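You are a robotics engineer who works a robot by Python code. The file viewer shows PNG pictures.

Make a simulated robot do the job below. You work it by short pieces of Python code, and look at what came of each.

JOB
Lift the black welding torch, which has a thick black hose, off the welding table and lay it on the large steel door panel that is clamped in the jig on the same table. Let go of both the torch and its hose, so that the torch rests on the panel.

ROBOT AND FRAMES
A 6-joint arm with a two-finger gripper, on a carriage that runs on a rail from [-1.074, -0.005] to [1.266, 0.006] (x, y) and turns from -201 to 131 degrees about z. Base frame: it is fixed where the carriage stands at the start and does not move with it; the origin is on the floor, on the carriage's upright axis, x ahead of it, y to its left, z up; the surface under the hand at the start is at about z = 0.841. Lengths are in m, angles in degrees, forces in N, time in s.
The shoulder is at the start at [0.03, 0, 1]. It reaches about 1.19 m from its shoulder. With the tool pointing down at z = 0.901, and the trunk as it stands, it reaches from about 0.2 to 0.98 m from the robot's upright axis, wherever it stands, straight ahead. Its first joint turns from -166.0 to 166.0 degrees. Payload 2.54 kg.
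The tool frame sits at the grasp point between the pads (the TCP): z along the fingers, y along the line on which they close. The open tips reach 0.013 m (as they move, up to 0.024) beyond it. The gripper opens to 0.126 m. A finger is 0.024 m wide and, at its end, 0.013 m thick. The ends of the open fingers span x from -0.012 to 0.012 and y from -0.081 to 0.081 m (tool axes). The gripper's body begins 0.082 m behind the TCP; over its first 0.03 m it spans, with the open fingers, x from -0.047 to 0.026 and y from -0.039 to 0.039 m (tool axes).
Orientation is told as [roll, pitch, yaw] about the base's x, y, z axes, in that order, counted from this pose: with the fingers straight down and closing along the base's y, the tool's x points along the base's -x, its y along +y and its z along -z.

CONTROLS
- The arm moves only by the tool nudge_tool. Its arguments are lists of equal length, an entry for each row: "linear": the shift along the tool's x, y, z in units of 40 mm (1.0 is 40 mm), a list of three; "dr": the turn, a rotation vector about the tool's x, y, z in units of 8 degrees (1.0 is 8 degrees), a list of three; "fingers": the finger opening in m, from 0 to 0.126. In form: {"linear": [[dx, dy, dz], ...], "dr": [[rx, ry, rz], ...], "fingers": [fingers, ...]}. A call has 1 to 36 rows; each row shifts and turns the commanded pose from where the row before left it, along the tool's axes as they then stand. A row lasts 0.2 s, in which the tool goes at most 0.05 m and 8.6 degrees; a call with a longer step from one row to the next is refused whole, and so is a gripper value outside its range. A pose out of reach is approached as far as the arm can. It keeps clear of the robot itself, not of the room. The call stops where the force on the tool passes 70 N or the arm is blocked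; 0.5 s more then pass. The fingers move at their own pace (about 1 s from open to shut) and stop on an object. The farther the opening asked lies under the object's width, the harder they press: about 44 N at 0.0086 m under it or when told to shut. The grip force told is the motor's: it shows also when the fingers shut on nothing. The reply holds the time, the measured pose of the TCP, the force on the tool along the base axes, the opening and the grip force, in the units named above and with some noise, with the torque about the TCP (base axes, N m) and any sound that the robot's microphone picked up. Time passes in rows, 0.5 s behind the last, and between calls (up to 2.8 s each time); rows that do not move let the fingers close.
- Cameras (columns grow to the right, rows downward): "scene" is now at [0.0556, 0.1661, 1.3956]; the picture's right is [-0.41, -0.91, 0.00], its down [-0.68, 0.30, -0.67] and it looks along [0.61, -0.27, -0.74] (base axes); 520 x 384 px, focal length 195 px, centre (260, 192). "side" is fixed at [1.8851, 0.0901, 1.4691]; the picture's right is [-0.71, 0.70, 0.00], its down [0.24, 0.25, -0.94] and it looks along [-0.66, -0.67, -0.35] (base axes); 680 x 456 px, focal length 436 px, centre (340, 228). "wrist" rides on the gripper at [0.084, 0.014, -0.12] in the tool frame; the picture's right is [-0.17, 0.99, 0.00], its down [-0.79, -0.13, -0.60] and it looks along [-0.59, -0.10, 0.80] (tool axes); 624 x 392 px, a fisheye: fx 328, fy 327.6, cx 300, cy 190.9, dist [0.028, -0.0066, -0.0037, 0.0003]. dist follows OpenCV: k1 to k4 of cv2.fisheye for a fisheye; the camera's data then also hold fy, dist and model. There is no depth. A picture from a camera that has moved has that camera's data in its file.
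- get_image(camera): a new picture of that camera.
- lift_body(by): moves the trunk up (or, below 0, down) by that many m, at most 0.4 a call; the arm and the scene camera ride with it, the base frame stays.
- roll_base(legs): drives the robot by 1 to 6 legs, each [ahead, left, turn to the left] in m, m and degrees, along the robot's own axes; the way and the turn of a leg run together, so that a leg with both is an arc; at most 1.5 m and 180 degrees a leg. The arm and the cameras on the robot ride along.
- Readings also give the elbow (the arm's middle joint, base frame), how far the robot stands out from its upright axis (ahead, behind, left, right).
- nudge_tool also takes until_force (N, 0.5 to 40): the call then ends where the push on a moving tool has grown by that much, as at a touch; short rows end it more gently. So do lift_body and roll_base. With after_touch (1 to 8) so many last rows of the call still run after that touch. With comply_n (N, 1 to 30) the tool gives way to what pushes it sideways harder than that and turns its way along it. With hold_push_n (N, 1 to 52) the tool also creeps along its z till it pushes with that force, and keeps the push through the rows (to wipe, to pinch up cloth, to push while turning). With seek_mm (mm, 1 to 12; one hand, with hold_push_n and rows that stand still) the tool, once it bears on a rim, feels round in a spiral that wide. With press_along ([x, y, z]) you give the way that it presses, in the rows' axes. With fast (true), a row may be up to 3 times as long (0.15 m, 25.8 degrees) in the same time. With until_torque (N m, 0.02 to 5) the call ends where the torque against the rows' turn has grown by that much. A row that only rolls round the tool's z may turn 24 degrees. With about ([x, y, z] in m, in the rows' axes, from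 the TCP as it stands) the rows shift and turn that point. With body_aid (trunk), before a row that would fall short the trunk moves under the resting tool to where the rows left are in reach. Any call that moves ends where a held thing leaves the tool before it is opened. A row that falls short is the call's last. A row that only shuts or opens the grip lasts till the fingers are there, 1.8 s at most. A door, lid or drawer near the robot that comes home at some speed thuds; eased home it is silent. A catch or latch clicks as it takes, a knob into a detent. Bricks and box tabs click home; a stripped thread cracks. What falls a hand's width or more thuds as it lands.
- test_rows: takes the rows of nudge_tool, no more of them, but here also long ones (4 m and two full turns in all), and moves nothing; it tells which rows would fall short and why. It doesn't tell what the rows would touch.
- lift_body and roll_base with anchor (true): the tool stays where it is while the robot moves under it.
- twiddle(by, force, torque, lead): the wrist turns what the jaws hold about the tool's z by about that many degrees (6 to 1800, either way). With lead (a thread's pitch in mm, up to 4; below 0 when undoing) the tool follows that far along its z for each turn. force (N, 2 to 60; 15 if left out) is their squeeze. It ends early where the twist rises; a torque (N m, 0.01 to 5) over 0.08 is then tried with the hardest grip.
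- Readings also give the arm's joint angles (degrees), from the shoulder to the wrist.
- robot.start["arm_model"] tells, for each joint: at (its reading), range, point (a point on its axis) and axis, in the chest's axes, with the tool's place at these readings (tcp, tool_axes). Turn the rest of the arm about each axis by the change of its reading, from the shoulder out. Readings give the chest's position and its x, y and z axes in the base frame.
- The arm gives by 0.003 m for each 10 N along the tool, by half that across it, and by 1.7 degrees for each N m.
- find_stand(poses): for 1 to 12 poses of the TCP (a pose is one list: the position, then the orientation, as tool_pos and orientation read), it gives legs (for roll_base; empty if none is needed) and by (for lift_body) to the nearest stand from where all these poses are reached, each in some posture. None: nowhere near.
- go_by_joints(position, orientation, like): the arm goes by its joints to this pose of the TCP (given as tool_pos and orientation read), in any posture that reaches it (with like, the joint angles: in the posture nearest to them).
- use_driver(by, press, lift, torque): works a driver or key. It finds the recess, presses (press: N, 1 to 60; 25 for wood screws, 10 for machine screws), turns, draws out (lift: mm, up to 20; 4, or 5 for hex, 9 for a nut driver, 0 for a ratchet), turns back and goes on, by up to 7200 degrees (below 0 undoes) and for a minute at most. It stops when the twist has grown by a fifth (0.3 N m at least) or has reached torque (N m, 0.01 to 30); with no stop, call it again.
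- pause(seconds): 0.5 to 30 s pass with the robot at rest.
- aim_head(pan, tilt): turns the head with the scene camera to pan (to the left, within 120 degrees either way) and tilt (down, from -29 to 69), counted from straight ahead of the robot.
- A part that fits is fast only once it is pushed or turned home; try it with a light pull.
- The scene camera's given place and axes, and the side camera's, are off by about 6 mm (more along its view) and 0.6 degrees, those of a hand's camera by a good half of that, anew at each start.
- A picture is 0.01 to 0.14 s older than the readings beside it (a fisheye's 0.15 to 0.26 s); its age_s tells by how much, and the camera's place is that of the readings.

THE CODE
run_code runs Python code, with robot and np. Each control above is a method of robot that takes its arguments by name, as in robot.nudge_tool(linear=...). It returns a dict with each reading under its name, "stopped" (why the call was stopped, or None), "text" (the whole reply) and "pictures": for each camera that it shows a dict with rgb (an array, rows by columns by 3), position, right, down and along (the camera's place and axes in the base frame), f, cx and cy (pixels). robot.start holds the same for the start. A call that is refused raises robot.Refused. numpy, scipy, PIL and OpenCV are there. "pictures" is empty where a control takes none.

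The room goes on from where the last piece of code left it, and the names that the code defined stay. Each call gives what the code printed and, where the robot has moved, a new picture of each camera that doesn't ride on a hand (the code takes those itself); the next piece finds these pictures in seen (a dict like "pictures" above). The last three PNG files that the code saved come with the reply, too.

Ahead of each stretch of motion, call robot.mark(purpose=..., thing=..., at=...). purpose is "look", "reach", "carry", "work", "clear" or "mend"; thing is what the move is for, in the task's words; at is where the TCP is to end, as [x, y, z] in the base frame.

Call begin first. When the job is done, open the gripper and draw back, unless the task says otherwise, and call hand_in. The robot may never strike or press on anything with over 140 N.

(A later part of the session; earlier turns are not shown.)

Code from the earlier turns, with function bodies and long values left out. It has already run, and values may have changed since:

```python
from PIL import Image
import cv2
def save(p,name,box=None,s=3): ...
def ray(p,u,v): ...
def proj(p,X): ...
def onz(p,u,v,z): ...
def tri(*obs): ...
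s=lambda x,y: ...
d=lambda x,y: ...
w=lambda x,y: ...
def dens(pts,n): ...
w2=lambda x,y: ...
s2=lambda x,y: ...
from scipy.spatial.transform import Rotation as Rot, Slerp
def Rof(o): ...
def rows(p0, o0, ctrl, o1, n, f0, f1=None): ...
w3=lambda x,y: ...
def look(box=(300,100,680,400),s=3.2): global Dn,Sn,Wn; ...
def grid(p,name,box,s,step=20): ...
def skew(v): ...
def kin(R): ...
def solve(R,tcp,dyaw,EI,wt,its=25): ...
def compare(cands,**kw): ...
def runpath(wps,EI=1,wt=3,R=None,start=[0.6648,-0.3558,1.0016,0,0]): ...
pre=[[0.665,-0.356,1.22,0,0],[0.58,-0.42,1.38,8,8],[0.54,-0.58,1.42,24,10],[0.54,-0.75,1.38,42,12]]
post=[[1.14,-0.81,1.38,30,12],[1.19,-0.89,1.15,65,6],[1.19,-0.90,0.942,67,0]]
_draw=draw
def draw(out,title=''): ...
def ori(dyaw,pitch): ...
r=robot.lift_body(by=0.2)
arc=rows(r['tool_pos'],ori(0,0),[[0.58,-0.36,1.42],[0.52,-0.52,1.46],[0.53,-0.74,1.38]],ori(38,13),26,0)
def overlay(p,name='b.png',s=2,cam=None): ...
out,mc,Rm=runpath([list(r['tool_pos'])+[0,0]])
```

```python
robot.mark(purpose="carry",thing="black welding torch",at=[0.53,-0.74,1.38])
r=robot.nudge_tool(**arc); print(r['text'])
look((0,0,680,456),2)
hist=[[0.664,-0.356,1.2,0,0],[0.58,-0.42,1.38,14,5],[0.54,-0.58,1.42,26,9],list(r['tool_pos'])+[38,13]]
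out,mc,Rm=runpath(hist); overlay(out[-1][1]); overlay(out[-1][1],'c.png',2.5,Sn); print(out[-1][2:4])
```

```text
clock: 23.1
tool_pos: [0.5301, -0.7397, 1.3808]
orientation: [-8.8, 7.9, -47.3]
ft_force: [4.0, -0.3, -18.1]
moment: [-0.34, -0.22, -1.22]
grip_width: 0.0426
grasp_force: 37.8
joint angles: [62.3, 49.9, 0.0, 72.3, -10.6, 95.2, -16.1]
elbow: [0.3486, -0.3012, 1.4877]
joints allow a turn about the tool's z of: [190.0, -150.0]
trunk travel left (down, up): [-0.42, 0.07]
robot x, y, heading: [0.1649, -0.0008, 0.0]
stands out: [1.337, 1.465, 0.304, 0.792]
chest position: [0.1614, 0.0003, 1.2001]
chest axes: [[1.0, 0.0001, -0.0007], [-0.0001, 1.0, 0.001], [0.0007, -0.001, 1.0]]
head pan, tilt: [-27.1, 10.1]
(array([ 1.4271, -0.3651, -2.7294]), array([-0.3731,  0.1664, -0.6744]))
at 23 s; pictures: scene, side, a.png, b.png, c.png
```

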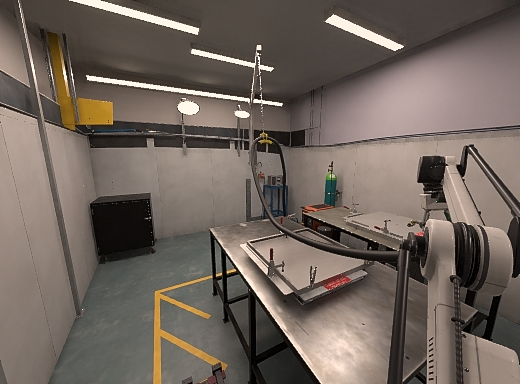

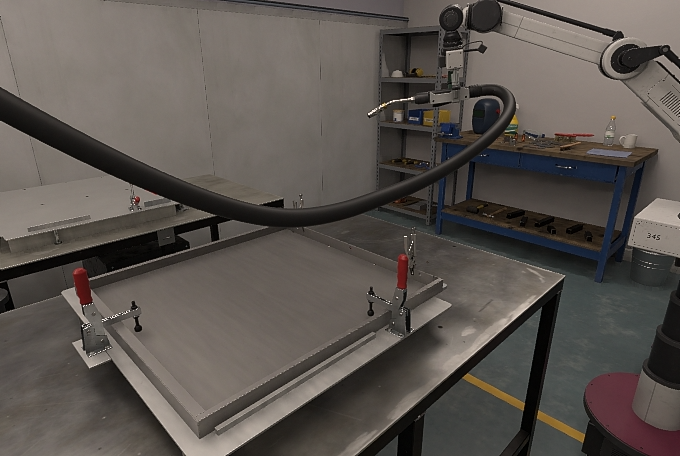

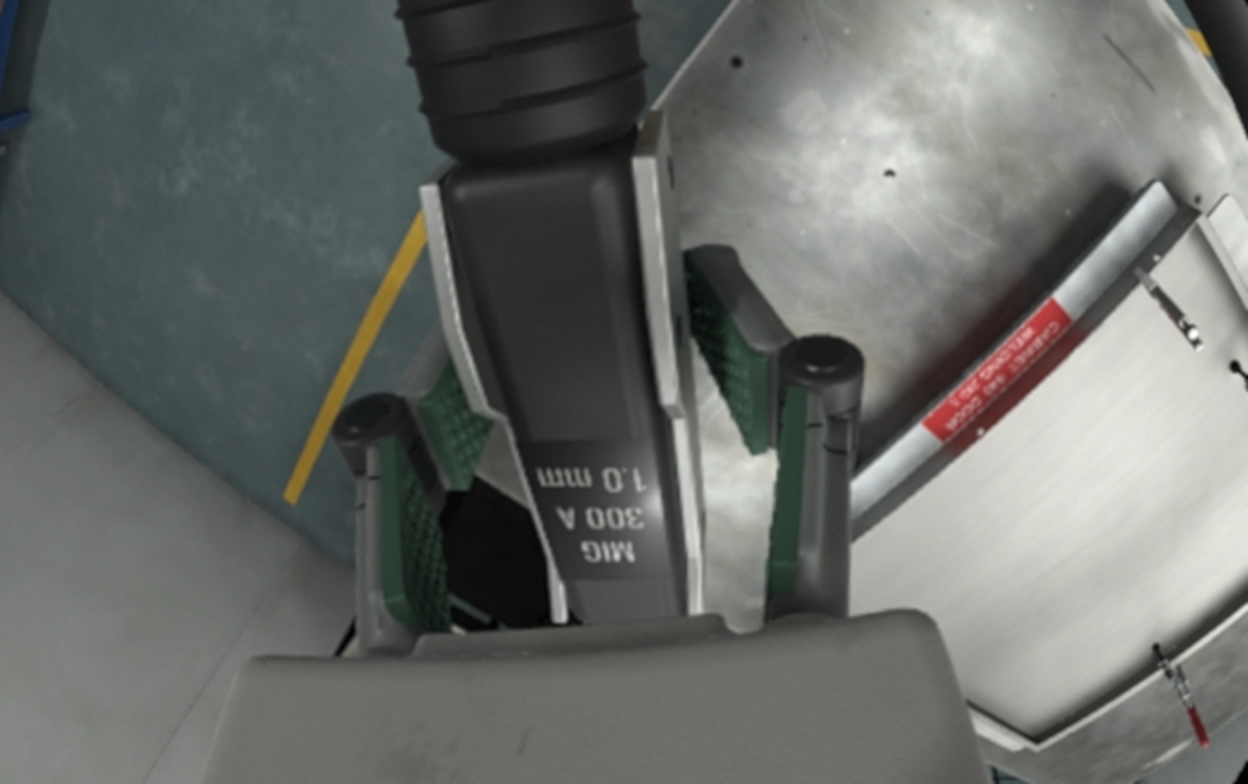

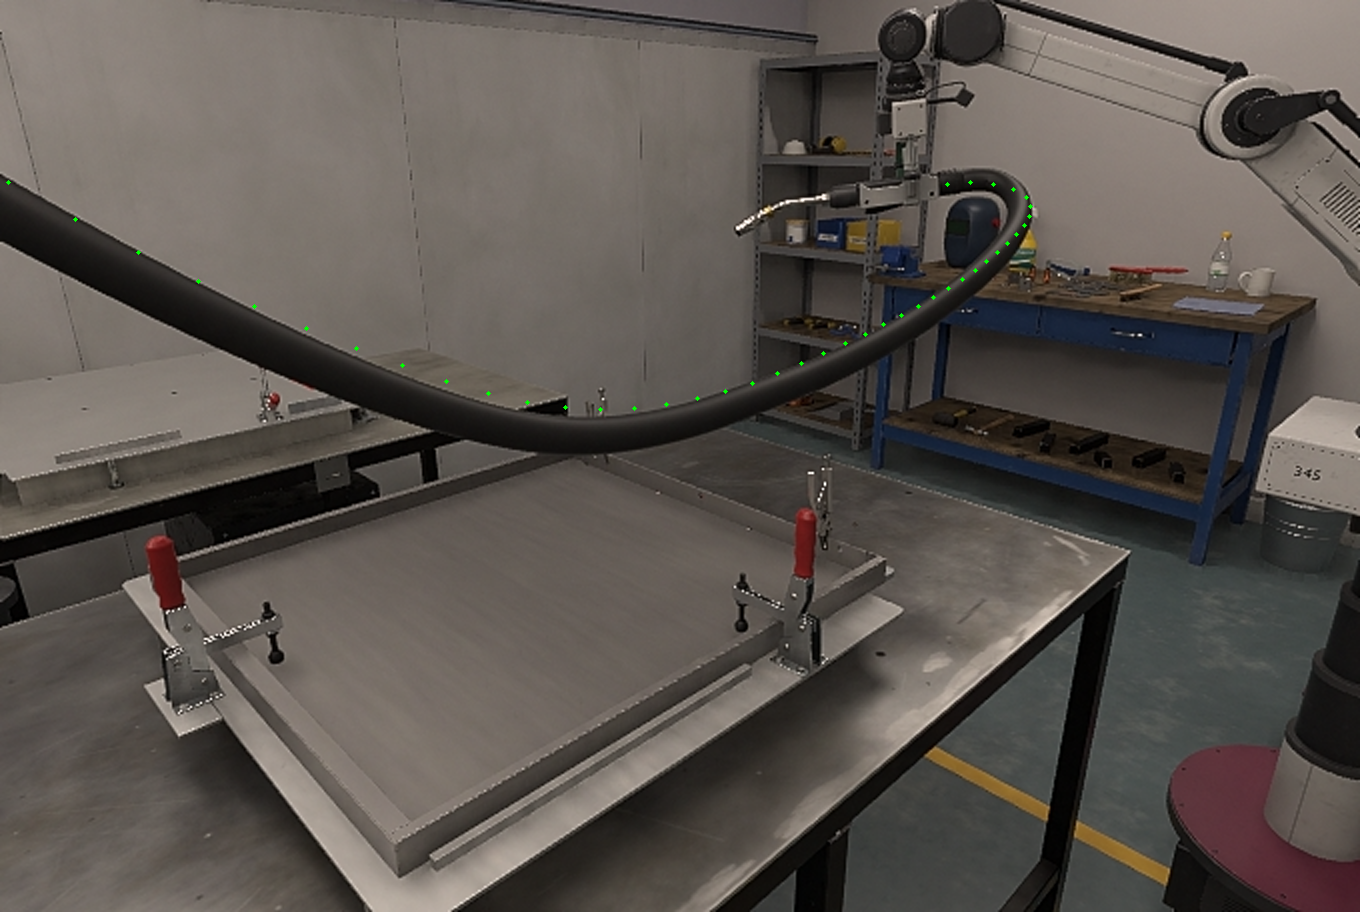

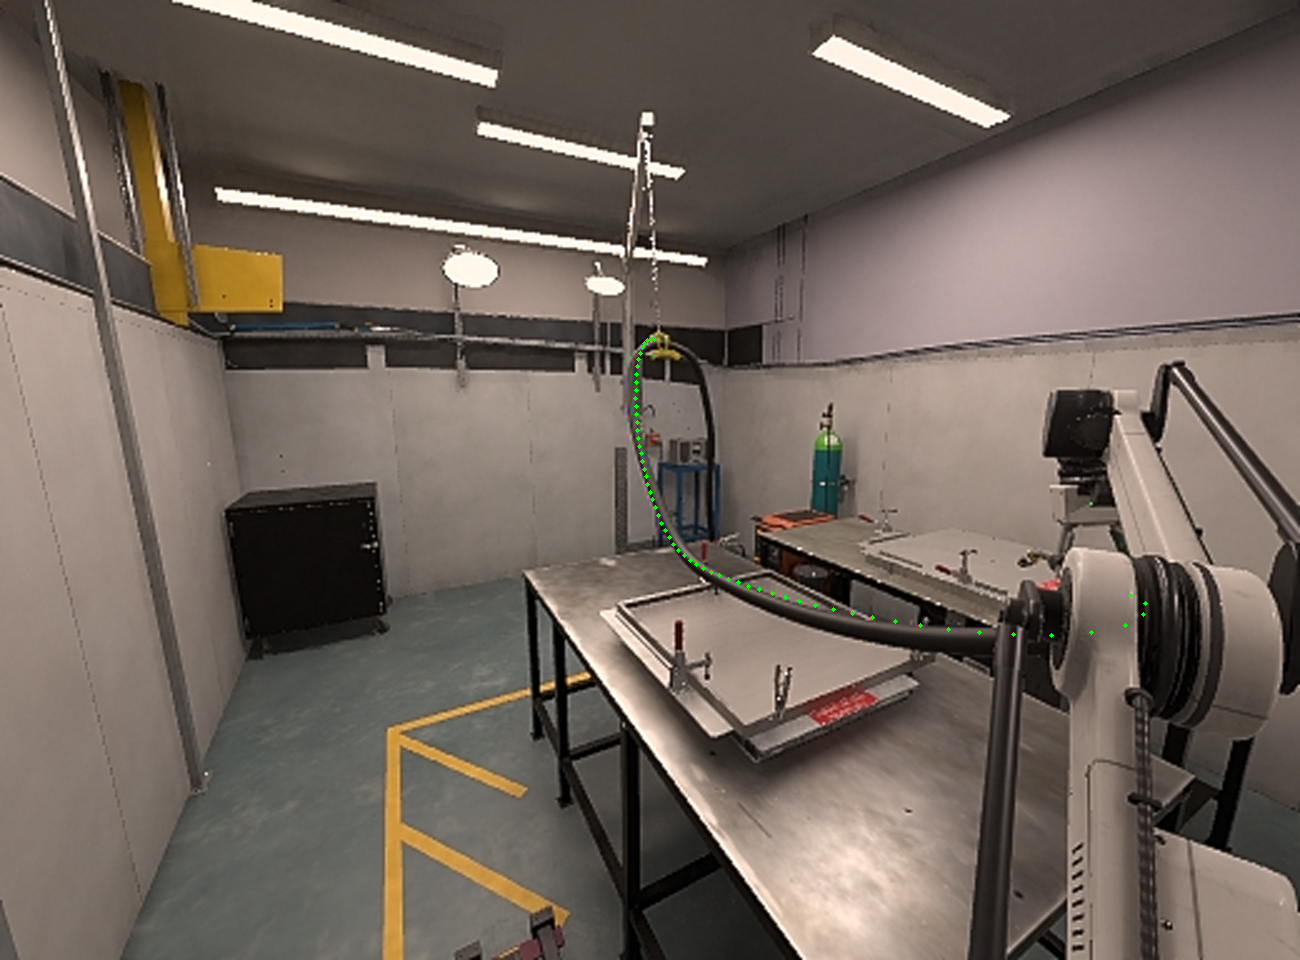

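```python
hist[-1]=list(r['tool_pos'])+[35,12]
def rollwps(dx,turn,n=4):
    o=[]
    for u in np.linspace(0,1,n+1)[1:]:
        v=Rot.from_euler('z',turn*u,degrees=True).apply([0.53-0.161,-0.74,0])
        o.append([0.161+dx*u+v[0],v[1],1.38,35+5*u+turn*u,12+2*u])
    return o
for kw in [dict(EI=1.1,wt=2),dict(EI=1.1,wt=6)]:
    _,_,Rm=runpath(hist,**kw)
    fin=[[1.17,-0.88,1.18,60,7],[1.18,-0.895,0.945,66,0]]
    compare({'turn':rollwps(0.76,-12,2)+fin,'straight':rollwps(0.5,0,2)+fin,'turn16':rollwps(0.78,-16,2)+fin},R=Rm,start=hist[-1],**kw)
```

```text
turn min {'clamp1': 0.037, 'arm1': -0.0, 'rim1': -0.001, 'rim2': 0.014, 'rim3': 0.028, 'panel': 0.001}
    [ 0.8306 -0.7745  1.38   31.5    13.    ] [-2.7  0.2 -3. ] [-0.56  1.    0.55] []
    [ 1.1281 -0.8005  1.38   28.     14.    ] [-4.4  0.4 -3.6] [-0.7   1.53  1.18] []
    [ 1.17 -0.88  1.18 60.    7.  ] [-3.4 -0.4 -3.5] [-0.97  0.59  0.51] []
    [ 1.18  -0.895  0.945 66.     0.   ] [-2.8 -0.4 -0.3] [0.29 0.24 0.55] ['arm1', 'rim1', 'panel']
straight min {'clamp1': 0.033, 'arm1': -0.0, 'rim1': -0.001, 'rim3': 0.028, 'panel': 0.001}
    [ 0.78 -0.74  1.38 37.5  13.  ] [-2.1  0.  -2.8] [-0.56  0.77  0.21] []
    [ 1.03 -0.74  1.38 40.   14.  ] [-3.6  0.2 -3.2] [-0.74  1.08  0.67] []
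    [ 1.17 -0.88  1.18 60.    7.  ] [-3.4 -0.4 -3.5] [-0.97  0.59  0.51] []
    [ 1.18  -0.895  0.945 66.     0.   ] [-2.8 -0.4 -0.3] [0.29 0.24 0.55] ['arm1', 'rim1', 'panel']
turn16 min {'clamp1': 0.043, 'arm1': -0.0, 'rim1': -0.001, 'rim2': 0.0, 'rim3': 0.028, 'panel': 0.001}
    [ 0.8134 -0.7842  1.38   29.5    13.    ] [-2.6  0.3 -2.9] [-0.54  1.01  0.58] []
    [ 1.0917 -0.813   1.38   24.     14.    ] [-4.3  0.5 -3.5] [-0.63  1.58  1.22] ['rim2']
    [ 1.17 -0.88  1.18 60.    7.  ] [-3.4 -0.4 -3.5] [-0.97  0.59  0.51] []
    [ 1.18  -0.895  0.945 66.     0.   ] [-2.8 -0.4 -0.3] [0.29 0.24 0.55] ['arm1', 'rim1', 'panel']
turn min {'clamp1': 0.049, 'arm1': 0.003, 'rim1': -0.001, 'rim2': -0.0, 'rim3': 0.029, 'panel': 0.0}
    [ 0.8306 -0.7745  1.38   31.5    13.    ] [-2.  -0.1 -6. ] [-0.88  0.94  0.37] []
    [ 1.1281 -0.8005  1.38   28.     14.    ] [-4.5 -0.1 -6.3] [-1.    1.52  1.15] ['rim1', 'rim2']
    [ 1.17 -0.88  1.18 60.    7.  ] [-3.3 -0.9 -6.6] [-1.37  0.43  0.47] []
    [ 1.18  -0.895  0.945 66.     0.   ] [-3.5 -2.1 -2.3] [0.21 0.06 0.78] ['rim1', 'panel']
straight min {'clamp1': 0.025, 'arm1': 0.003, 'rim1': -0.001, 'rim2': 0.03, 'rim3': 0.029, 'panel': 0.0}
    [ 0.78 -0.74  1.38 37.5  13.  ] [-1.3 -0.3 -5.9] [-0.9   0.69  0.01] []
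    [ 1.03 -0.74  1.38 40.   14.  ] [-3.4 -0.3 -6.3] [-1.14  1.02  0.54] []
    [ 1.17 -0.88  1.18 60.    7.  ] [-3.3 -0.9 -6.6] [-1.37  0.43  0.47] []
    [ 1.18  -0.895  0.945 66.     0.   ] [-3.5 -2.1 -2.3] [0.21 0.06 0.78] ['rim1', 'panel']
turn16 min {'clamp1': 0.057, 'arm1': 0.003, 'rim1': -0.002, 'rim2': -0.0, 'rim3': 0.029, 'panel': 0.0}
    [ 0.8134 -0.7842  1.38   29.5    13.    ] [-2.  -0.1 -6. ] [-0.84  0.96  0.4 ] []
    [ 1.0917 -0.813   1.38   24.     14.    ] [-4.1  0.  -6.3] [-0.9   1.53  1.13] ['rim2']
    [ 1.17 -0.88  1.18 60.    7.  ] [-3.3 -0.9 -6.6] [-1.37  0.43  0.47] []
    [ 1.18  -0.895  0.945 66.     0.   ] [-3.5 -2.1 -2.3] [0.21 0.06 0.78] ['rim1', 'panel']
at 23 s; pictures: a.png
```

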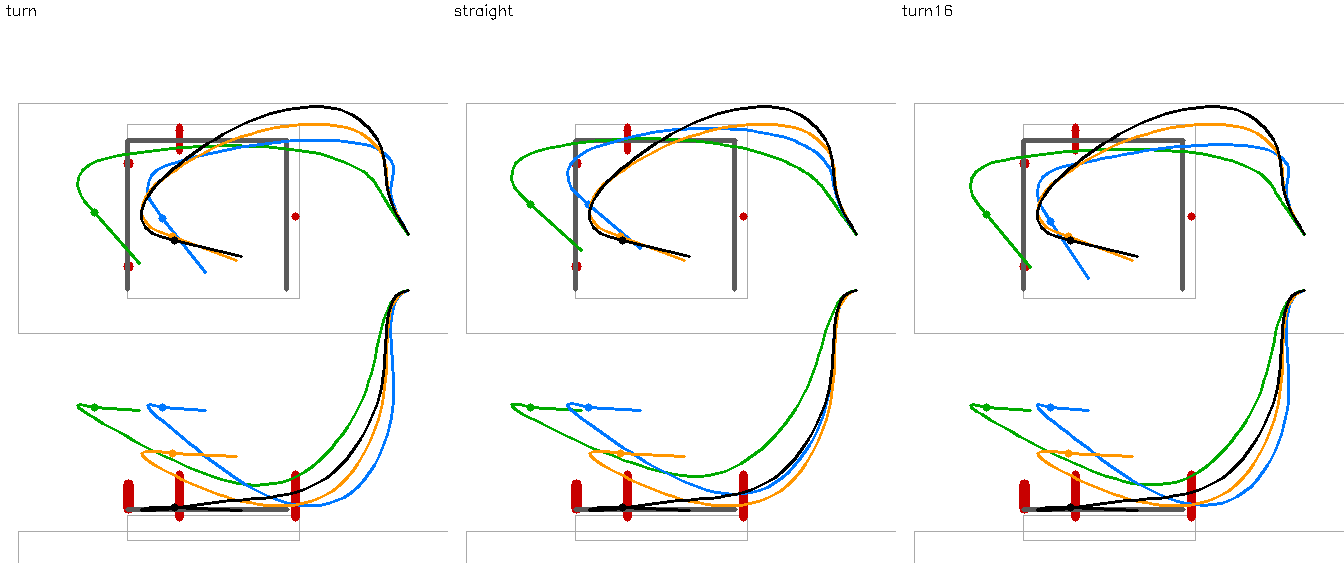

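```python
robot.mark(purpose="carry",thing="black welding torch",at=[1.12,-0.81,1.38])
r=robot.roll_base(legs=[[0.78,0,-14]]); print(r['text'])
look((0,0,680,456),2)
def state(r):
    R=Rot.from_euler('xyz',r['orientation'],degrees=True)*Rot.from_euler('z',81.7,degrees=True); return R.as_matrix()
kw=dict(EI=1.1,wt=5)
hist2=hist+rollwps(0.78,-14,2)
out,mc,Rm=runpath(hist2,**kw)
Rm,p,f,m,cl=solve(Rm,r['tool_pos'],state(r),its=80,**kw)
overlay(p); overlay(p,'c.png',2.5,Sn); print(f,m)
```

```text
clock: 27.6
tool_pos: [1.1052, -0.8088, 1.3809]
orientation: [-10.4, 9.6, -57.5]
ft_force: [-6.0, -0.1, -19.3]
moment: [-0.32, 1.0, 1.08]
grip_width: 0.0412
grasp_force: 43.5
joint angles: [61.7, 49.4, 0.0, 73.0, -13.0, 95.4, -20.7]
elbow: [1.05, -0.3335, 1.4905]
trunk travel left (down, up): [-0.42, 0.07]
robot x, y, heading: [0.9393, 0.0037, -15.2]
stands out: [0.57, 2.2, 0.304, 0.789]
chest position: [0.9408, 0.0024, 1.1987]
chest axes: [[0.9658, -0.2593, -0.0002], [0.2593, 0.9658, 0.0012], [-0.0001, -0.0012, 1.0]]
head pan, tilt: [-27.1, 10.1]
[-4.3758  0.1202 -5.7475] [-0.9266  1.5707  1.1859]
at 28 s; pictures: scene, side, a.png, b.png, c.png
```

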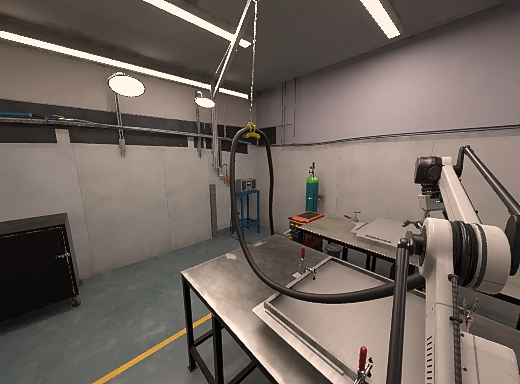

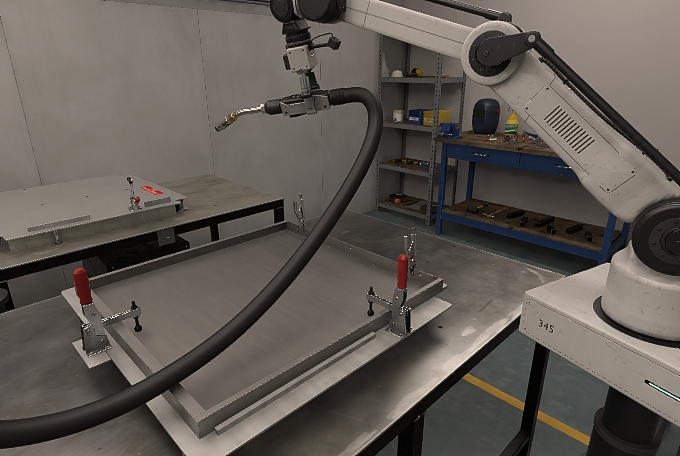

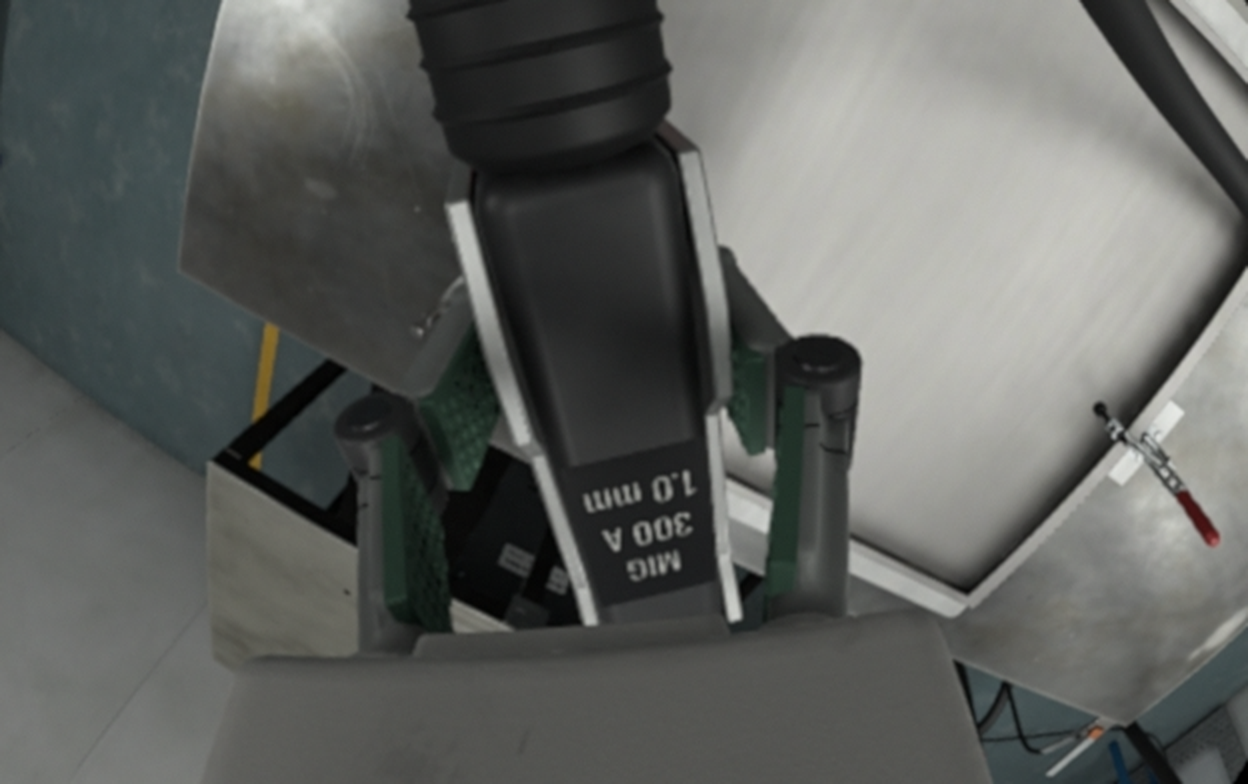

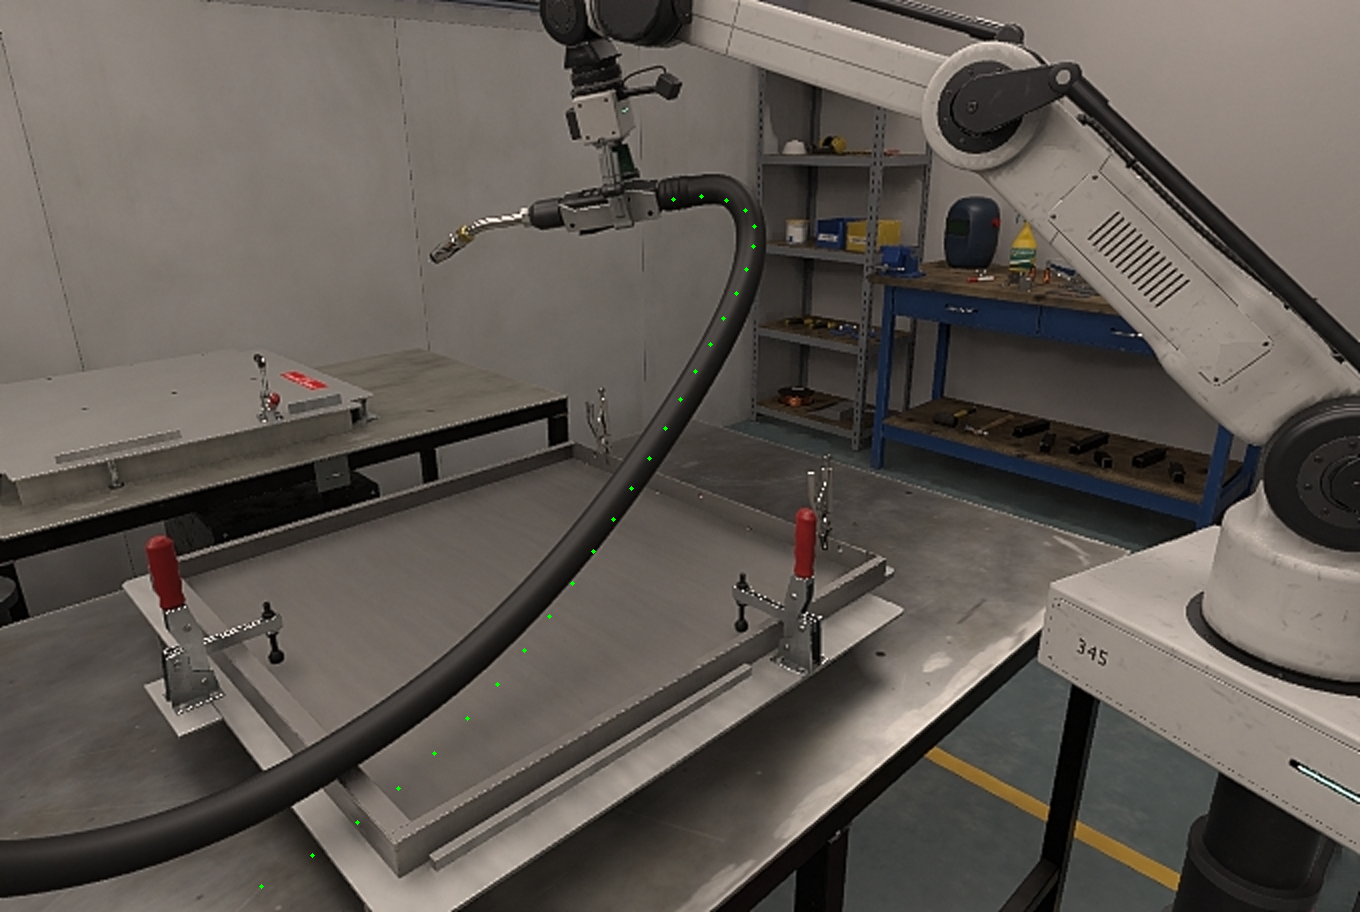

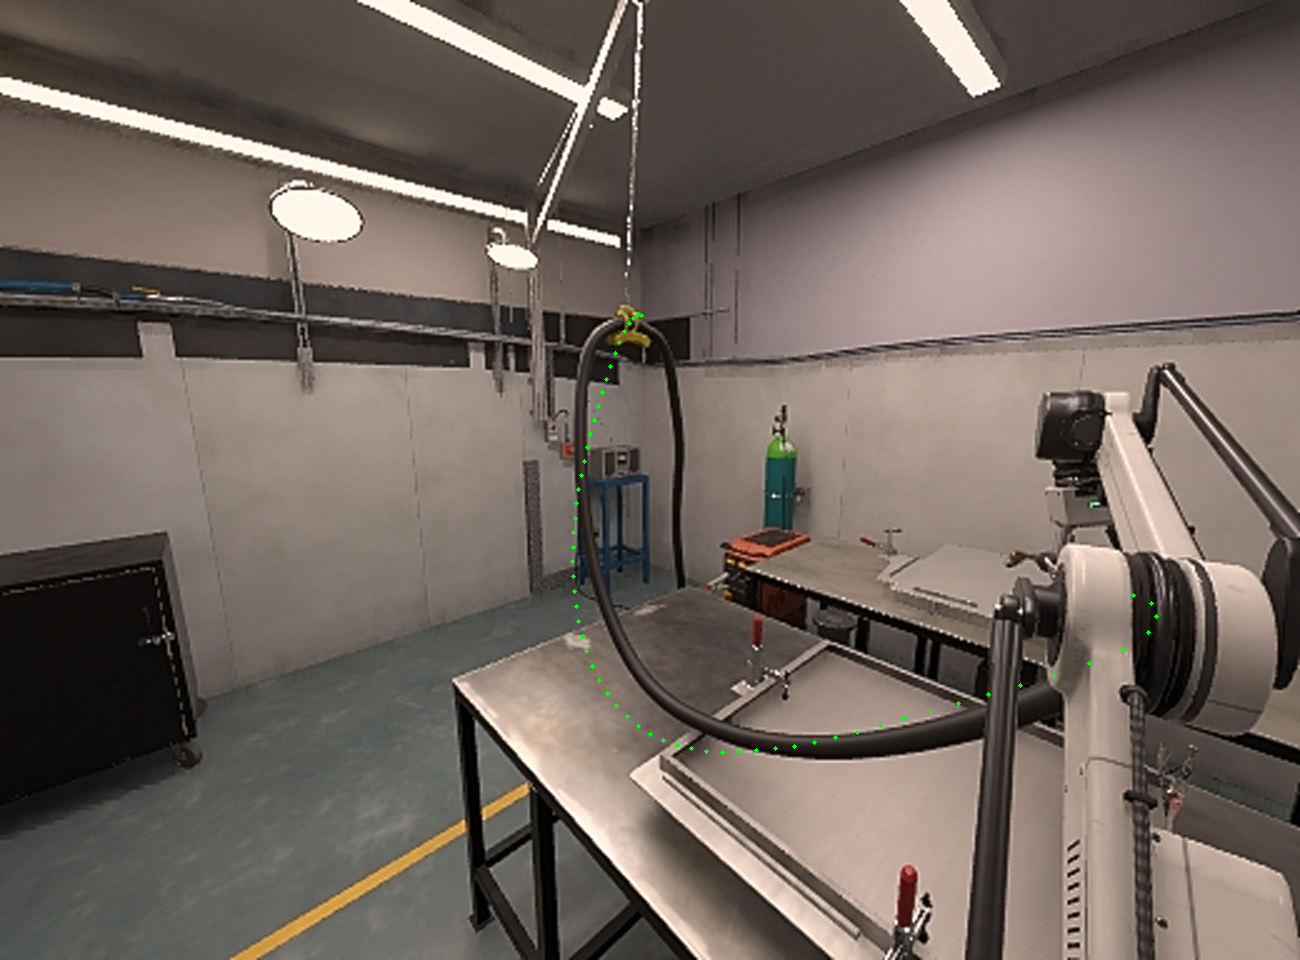

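```python
robot.mark(purpose="carry",thing="black welding torch",at=[1.18,-0.875,0.945])
a=rows(r['tool_pos'],[-9.2,9.3,-59.3],[[1.17,-0.87,1.27],[1.18,-0.875,1.03]],ori(58,0),24,0)
t=robot.test_rows(**a)['text']; print(t)
if 'every row' in t:
    r=robot.nudge_tool(**a); print(r['text'])
    look((100,120,480,400),3.4)
```

```text
every row is in reach
clock: 32.8
tool_pos: [1.1737, -0.8754, 1.0313]
orientation: [1.0, 0.8, -21.6]
ft_force: [-7.6, -3.9, -14.5]
moment: [0.71, -0.31, 0.17]
grip_width: 0.0412
grasp_force: 42.7
joint angles: [61.8, 64.8, 0.0, 107.3, -0.1, 91.2, -55.3]
elbow: [1.0631, -0.4002, 1.3884]
joints allow a turn about the tool's z of: [220.0, -110.0]
trunk travel left (down, up): [-0.42, 0.07]
robot x, y, heading: [0.9396, 0.0037, -15.2]
stands out: [0.57, 2.2, 0.304, 0.846]
chest position: [0.941, 0.0024, 1.1987]
chest axes: [[0.9658, -0.2594, -0.0001], [0.2594, 0.9658, 0.0012], [-0.0003, -0.0012, 1.0]]
head pan, tilt: [-27.1, 10.1]
at 33 s; pictures: scene, side, a.png, b.png
```

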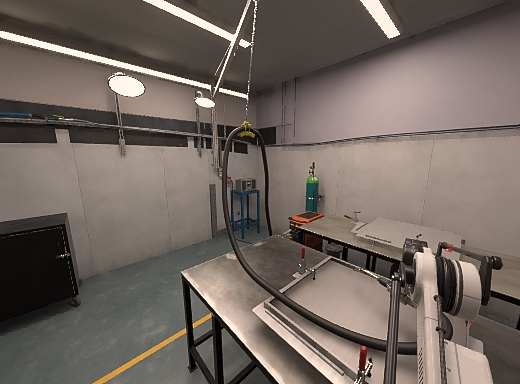

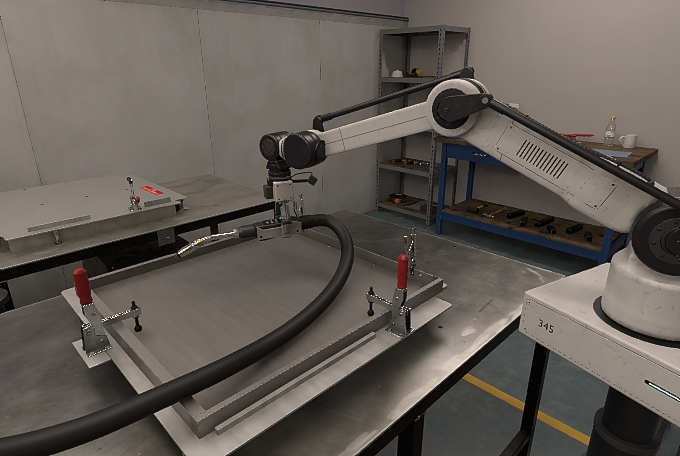

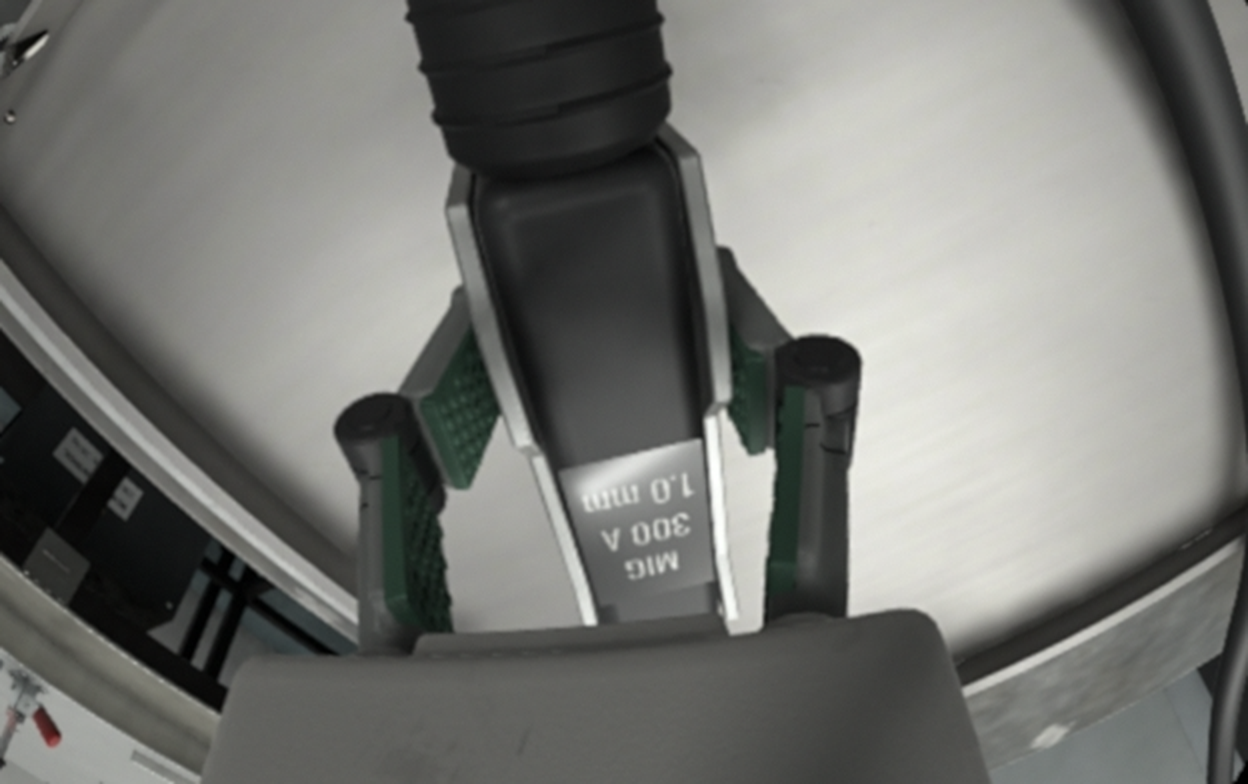

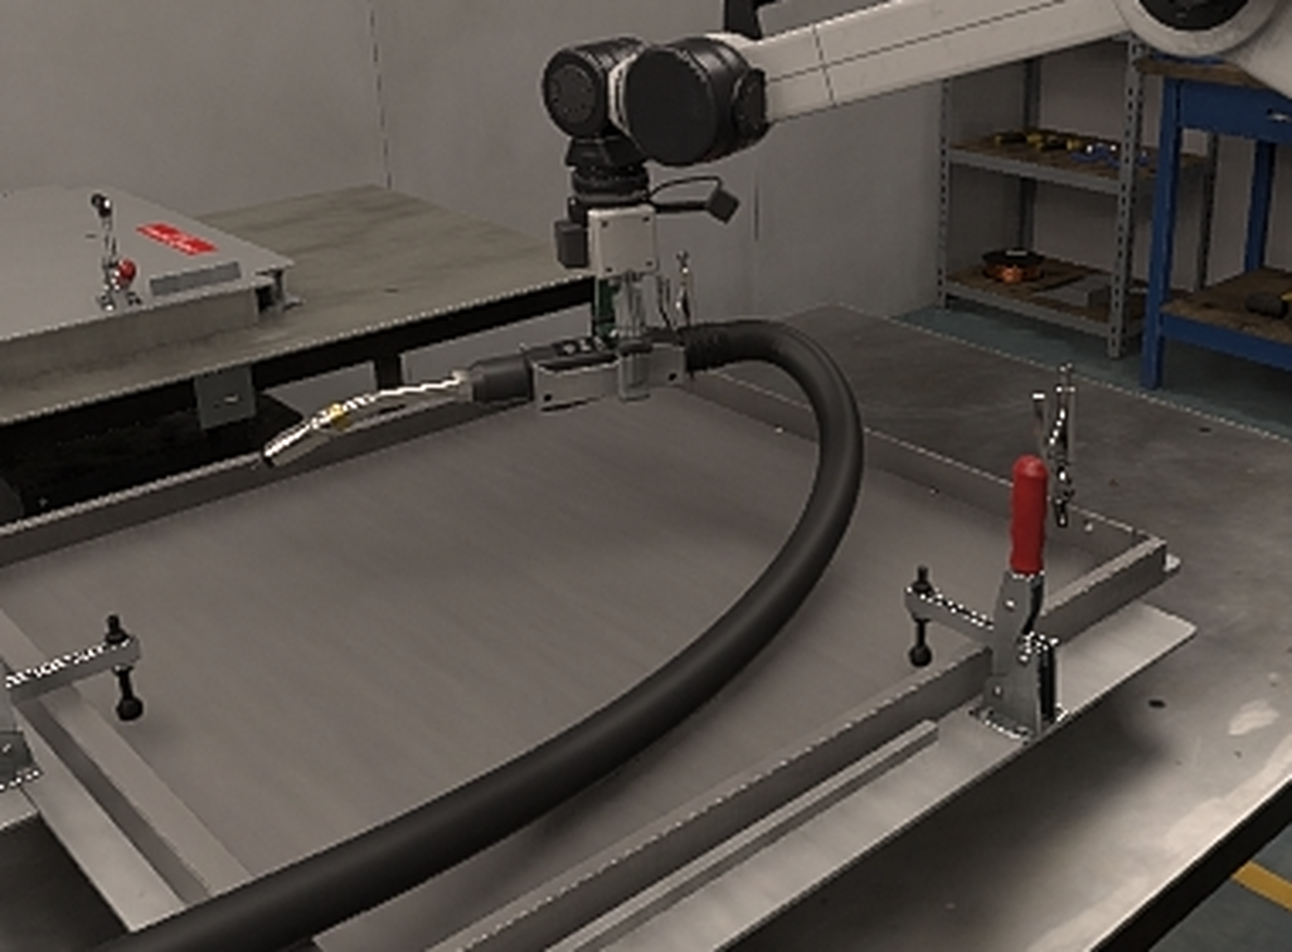

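```python
dd_=lambda x,y:(Dn,100+x/3.4,120+y/3.4)
tp=np.array(r['tool_pos']); Rt=Rof(r['orientation'])
def onsphere(obs,c,rad):
    o,dv=ray(*obs); b=(o-c)@dv; disc=b*b-((o-c)@(o-c)-rad**2)
    return [o+dv*(-b+s_*np.sqrt(max(disc,0))) for s_ in (-1,1)]
print('tip',onsphere(dd_(268,460),tp,0.298),'brass',onsphere(dd_(337,415),tp,0.243),'collar',onsphere(dd_(462,383),tp,0.141))
for (x,y),z in [((720,347),1.03),((770,340),1.027),((810,365),1.015),((838,420),0.995),((835,500),0.975),((790,585),0.955),((700,670),0.945)]: print(onz(*dd_(x,y),z))
from scipy.optimize import least_squares
Wt=dict(Wn); Wt.update(position=np.array([0.084,0.014,-0.12]),right=Rt.T@Wn['right'],down=Rt.T@Wn['down'],along=Rt.T@Wn['along'])
def roll(l,rr):
    o,d1=ray(Wt,l[0]/2,l[1]/2); o,d2=ray(Wt,rr[0]/2,rr[1]/2)
    f=lambda t:[(d1*t[0]-d2*t[1])[0],np.linalg.norm(d1*t[0]-d2*t[1])-0.040]
    t=least_squares(f,[0.12,0.12]).x; A,B=o+d1*t[0],o+d2*t[1]
    return A,B,np.degrees(np.arctan2((B-A)[2],(B-A)[1]))
print('grasp',roll((483,408),(670,402)),roll((424,177),(644,148)))
print('now',roll((514,447),(731,403)),roll((447,207),(697,154)))
print(robot.get_image(camera='wrist')['text'])
```

```text
tip [array([ 1.4682, -0.92  ,  1.0222]), array([ 1.4241, -1.0268,  0.975 ])] brass [array([ 1.4133, -0.9136,  1.0447]), array([ 1.3595, -1.0281,  0.9963])] collar [array([ 1.3114, -0.9013,  1.0471]), array([ 1.2652, -0.9811,  1.013 ])]
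[ 1.0754 -0.8592  1.03  ]
[ 1.0249 -0.8484  1.027 ]
[ 1.0221 -0.7991  1.015 ]
[ 1.0612 -0.7249  0.995 ]
[ 1.1444 -0.6454  0.975 ]
[ 1.238  -0.5975  0.955 ]
[ 1.3474 -0.5683  0.945 ]
grasp (array([ 0.0017, -0.025 , -0.012 ]), array([ 0.0017,  0.0145, -0.0181]), np.float64(-8.788709548723272)) (array([ 0.0523, -0.0234, -0.008 ]), array([ 0.0523,  0.0161, -0.0145]), np.float64(-9.360068219195552))
now (array([ 0.008 , -0.0144, -0.0329]), array([ 0.008 ,  0.0254, -0.0285]), np.float64(6.417350515191039)) (array([ 0.0516, -0.0154, -0.0252]), array([ 0.0516,  0.0242, -0.0194]), np.float64(8.366344195679547))
taken
at 33 s; pictures: none, as the robot has not moved
```

```python
ax=-Rt[:,0].copy(); ax[2]=0; ax/=np.linalg.norm(ax)
oc=[0,0,-22.5]
o1=(Rot.from_rotvec(ax*np.radians(11))*Rot.from_euler('xyz',oc,degrees=True)).as_euler('xyz',degrees=True)
a=rows(tp,oc,[[1.166,-0.868,0.962]],o1,9,0)
b=rows([1.166,-0.868,0.962],o1,[[1.166,-0.868,0.934]],o1,7,0)
t=robot.test_rows(**{k:a[k]+b[k] for k in a})['text']; print(t)
if 'every row' in t:
    robot.mark(purpose="carry",thing="black welding torch",at=[1.166,-0.868,0.942])
    r=robot.nudge_tool(**a); print(r['text'])
    if not r['stopped'] and r['ft_force'][2]<-3:
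        r=robot.nudge_tool(**b,until_force=float(np.clip(-r['ft_force'][2]-2,4,8))); print(r['text'])
    look((140,170,400,350),5)
```

```text
every row is in reach
clock: 35.0
tool_pos: [1.1644, -0.8681, 0.9626]
orientation: [12.4, 0.8, -21.5]
ft_force: [-5.9, -4.8, -11.0]
moment: [0.96, -0.3, -0.03]
grip_width: 0.0412
grasp_force: 43.5
joint angles: [63.9, 75.2, 0.0, 106.8, 6.0, 100.7, -56.8]
elbow: [1.0546, -0.4286, 1.3122]
joints allow a turn about the tool's z of: [220.0, -110.0]
trunk travel left (down, up): [-0.42, 0.07]
robot x, y, heading: [0.9396, 0.0037, -15.2]
stands out: [0.57, 2.2, 0.304, 0.892]
chest position: [0.9411, 0.0026, 1.1987]
chest axes: [[0.9658, -0.2594, -0.0001], [0.2594, 0.9658, 0.0011], [-0.0002, -0.0011, 1.0]]
head pan, tilt: [-27.1, 10.1]
clock: 36.8
tool_pos: [1.1623, -0.8692, 0.9487]
orientation: [13.2, 0.7, -21.5]
ft_force: [-3.7, -2.8, -15.7]
moment: [0.52, 0.33, -0.22]
grip_width: 0.0408
grasp_force: 41.9
joint angles: [64.2, 77.3, 0.0, 106.6, 6.5, 101.5, -57.0]
elbow: [1.0508, -0.4313, 1.2967]
joints allow a turn about the tool's z of: [230.0, -110.0]
trunk travel left (down, up): [-0.42, 0.07]
robot x, y, heading: [0.9397, 0.0037, -15.2]
stands out: [0.57, 2.2, 0.304, 0.898]
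chest position: [0.9413, 0.0025, 1.1986]
chest axes: [[0.9658, -0.2591, -0.0003], [0.2591, 0.9658, 0.0011], [0.0, -0.0011, 1.0]]
head pan, tilt: [-27.1, 10.1]
stopped in row 6: the force on the tool changed by as much as was asked; the commanded pose now lies on the row's line, as far along as the tool got
at 37 s; pictures: scene, side, a.png, b.png
```

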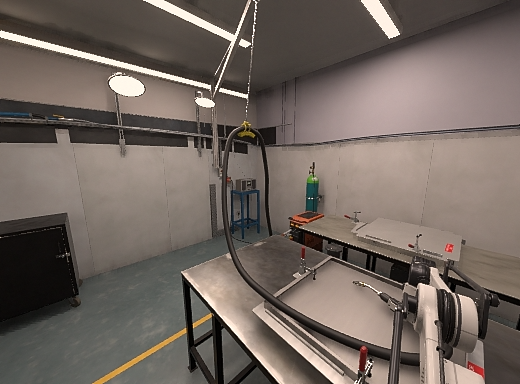

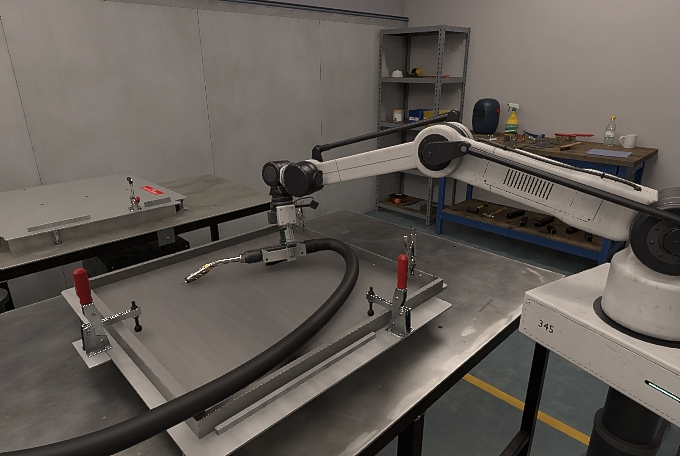

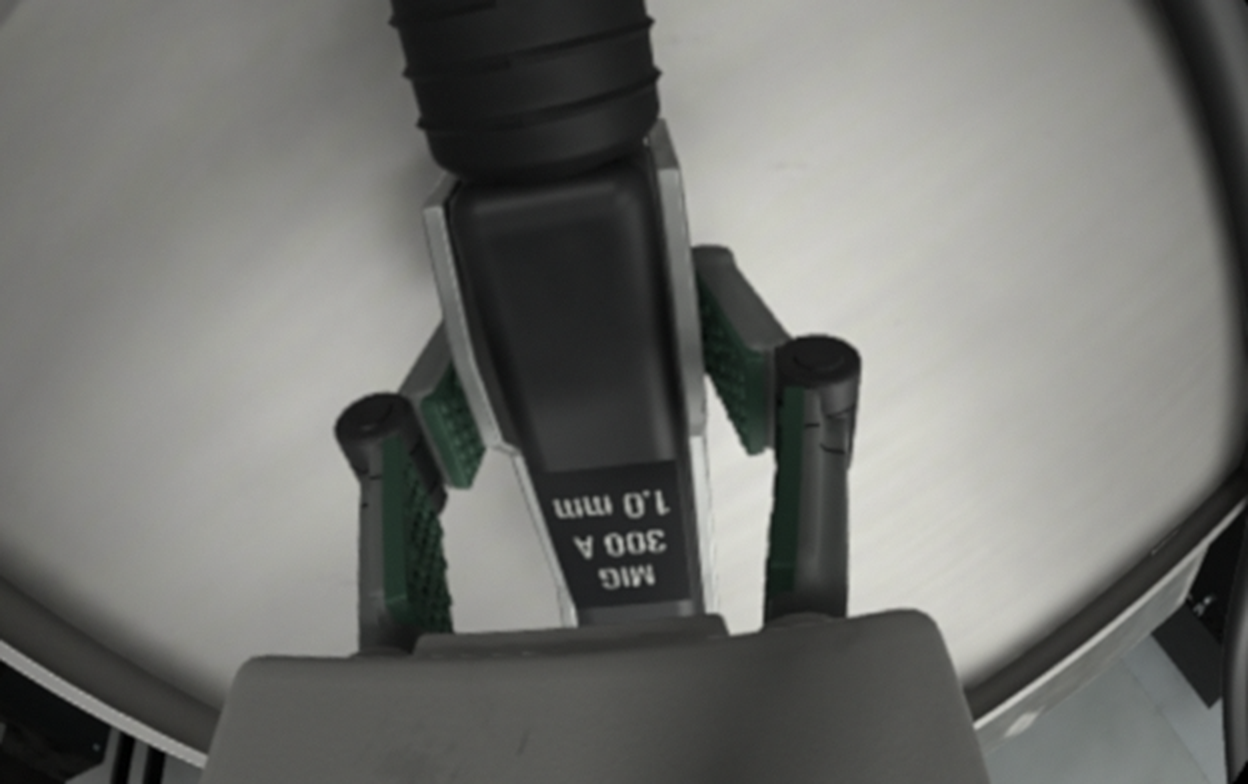

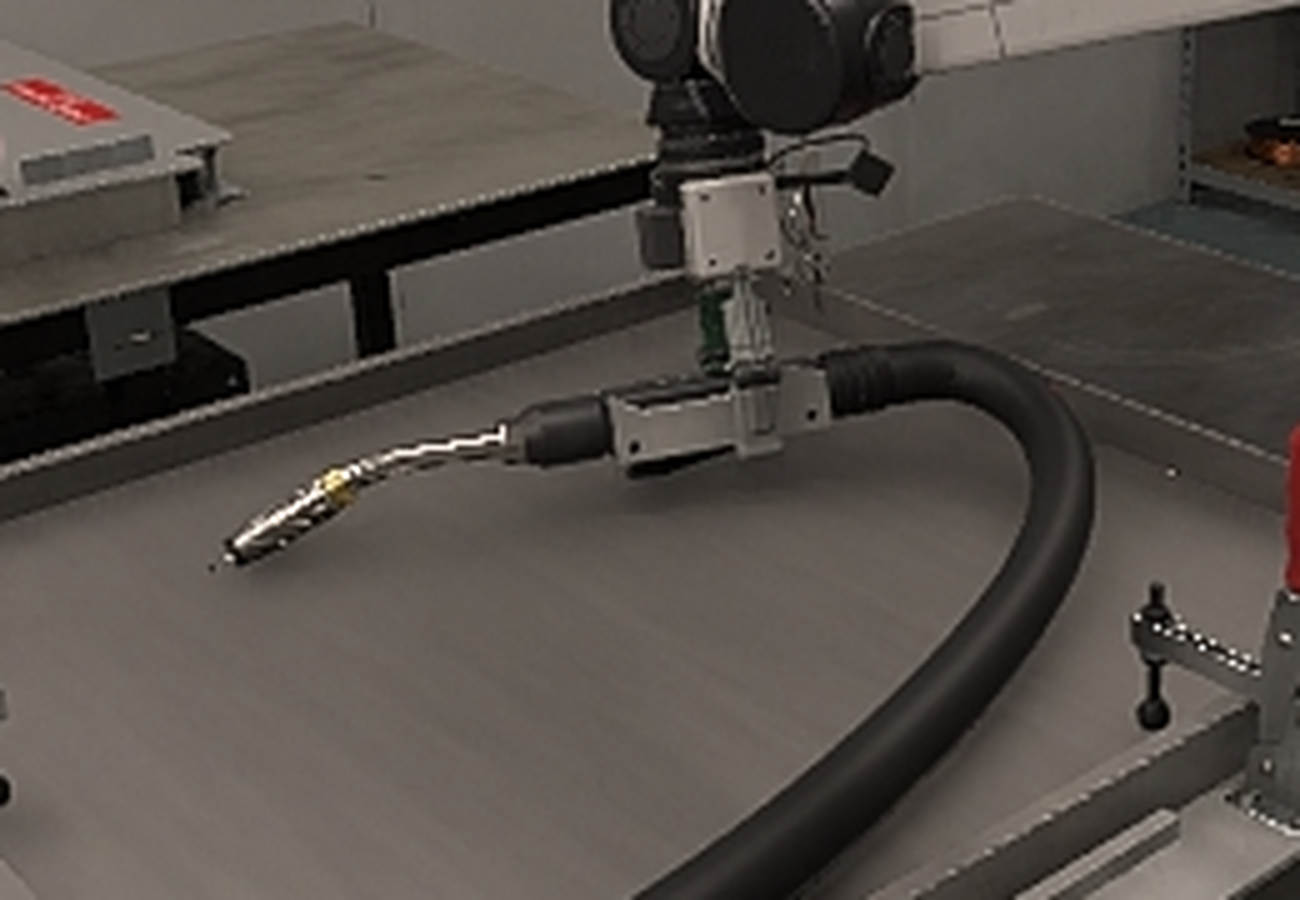

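```python
Rt=Rof(o1); st=(Rt.T@np.array([0,0,-0.0015])/0.04).tolist(); n=10
b=dict(linear=[st]*n,dr=[[0,0,0]]*n,fingers=[0]*n)
print(robot.test_rows(**b)['text'])
robot.mark(purpose="carry",thing="black welding torch",at=[1.163,-0.869,0.94])
r=robot.nudge_tool(**b,until_force=9); print(r['text'])
look((140,170,400,350),5)
```

```text
every row is in reach
clock: 39.6
tool_pos: [1.1597, -0.8686, 0.9409]
orientation: [15.1, -0.1, -21.6]
ft_force: [-3.7, -2.0, -12.7]
moment: [0.5, 0.19, -0.1]
grip_width: 0.0408
grasp_force: 41.5
joint angles: [64.7, 79.4, 0.0, 105.8, 8.1, 102.6, -57.2]
elbow: [1.051, -0.4361, 1.2783]
joints allow a turn about the tool's z of: [230.0, -110.0]
trunk travel left (down, up): [-0.42, 0.07]
robot x, y, heading: [0.9397, 0.0037, -15.2]
stands out: [0.57, 2.2, 0.305, 0.906]
chest position: [0.9413, 0.0029, 1.1986]
chest axes: [[0.9658, -0.2592, -0.0002], [0.2592, 0.9658, 0.0007], [0.0, -0.0007, 1.0]]
head pan, tilt: [-27.1, 10.1]
stopped in row 10: the force on the tool changed by as much as was asked; the commanded pose now lies on the row's line, as far along as the tool got
at 40 s; pictures: scene, side, a.png, b.png
```

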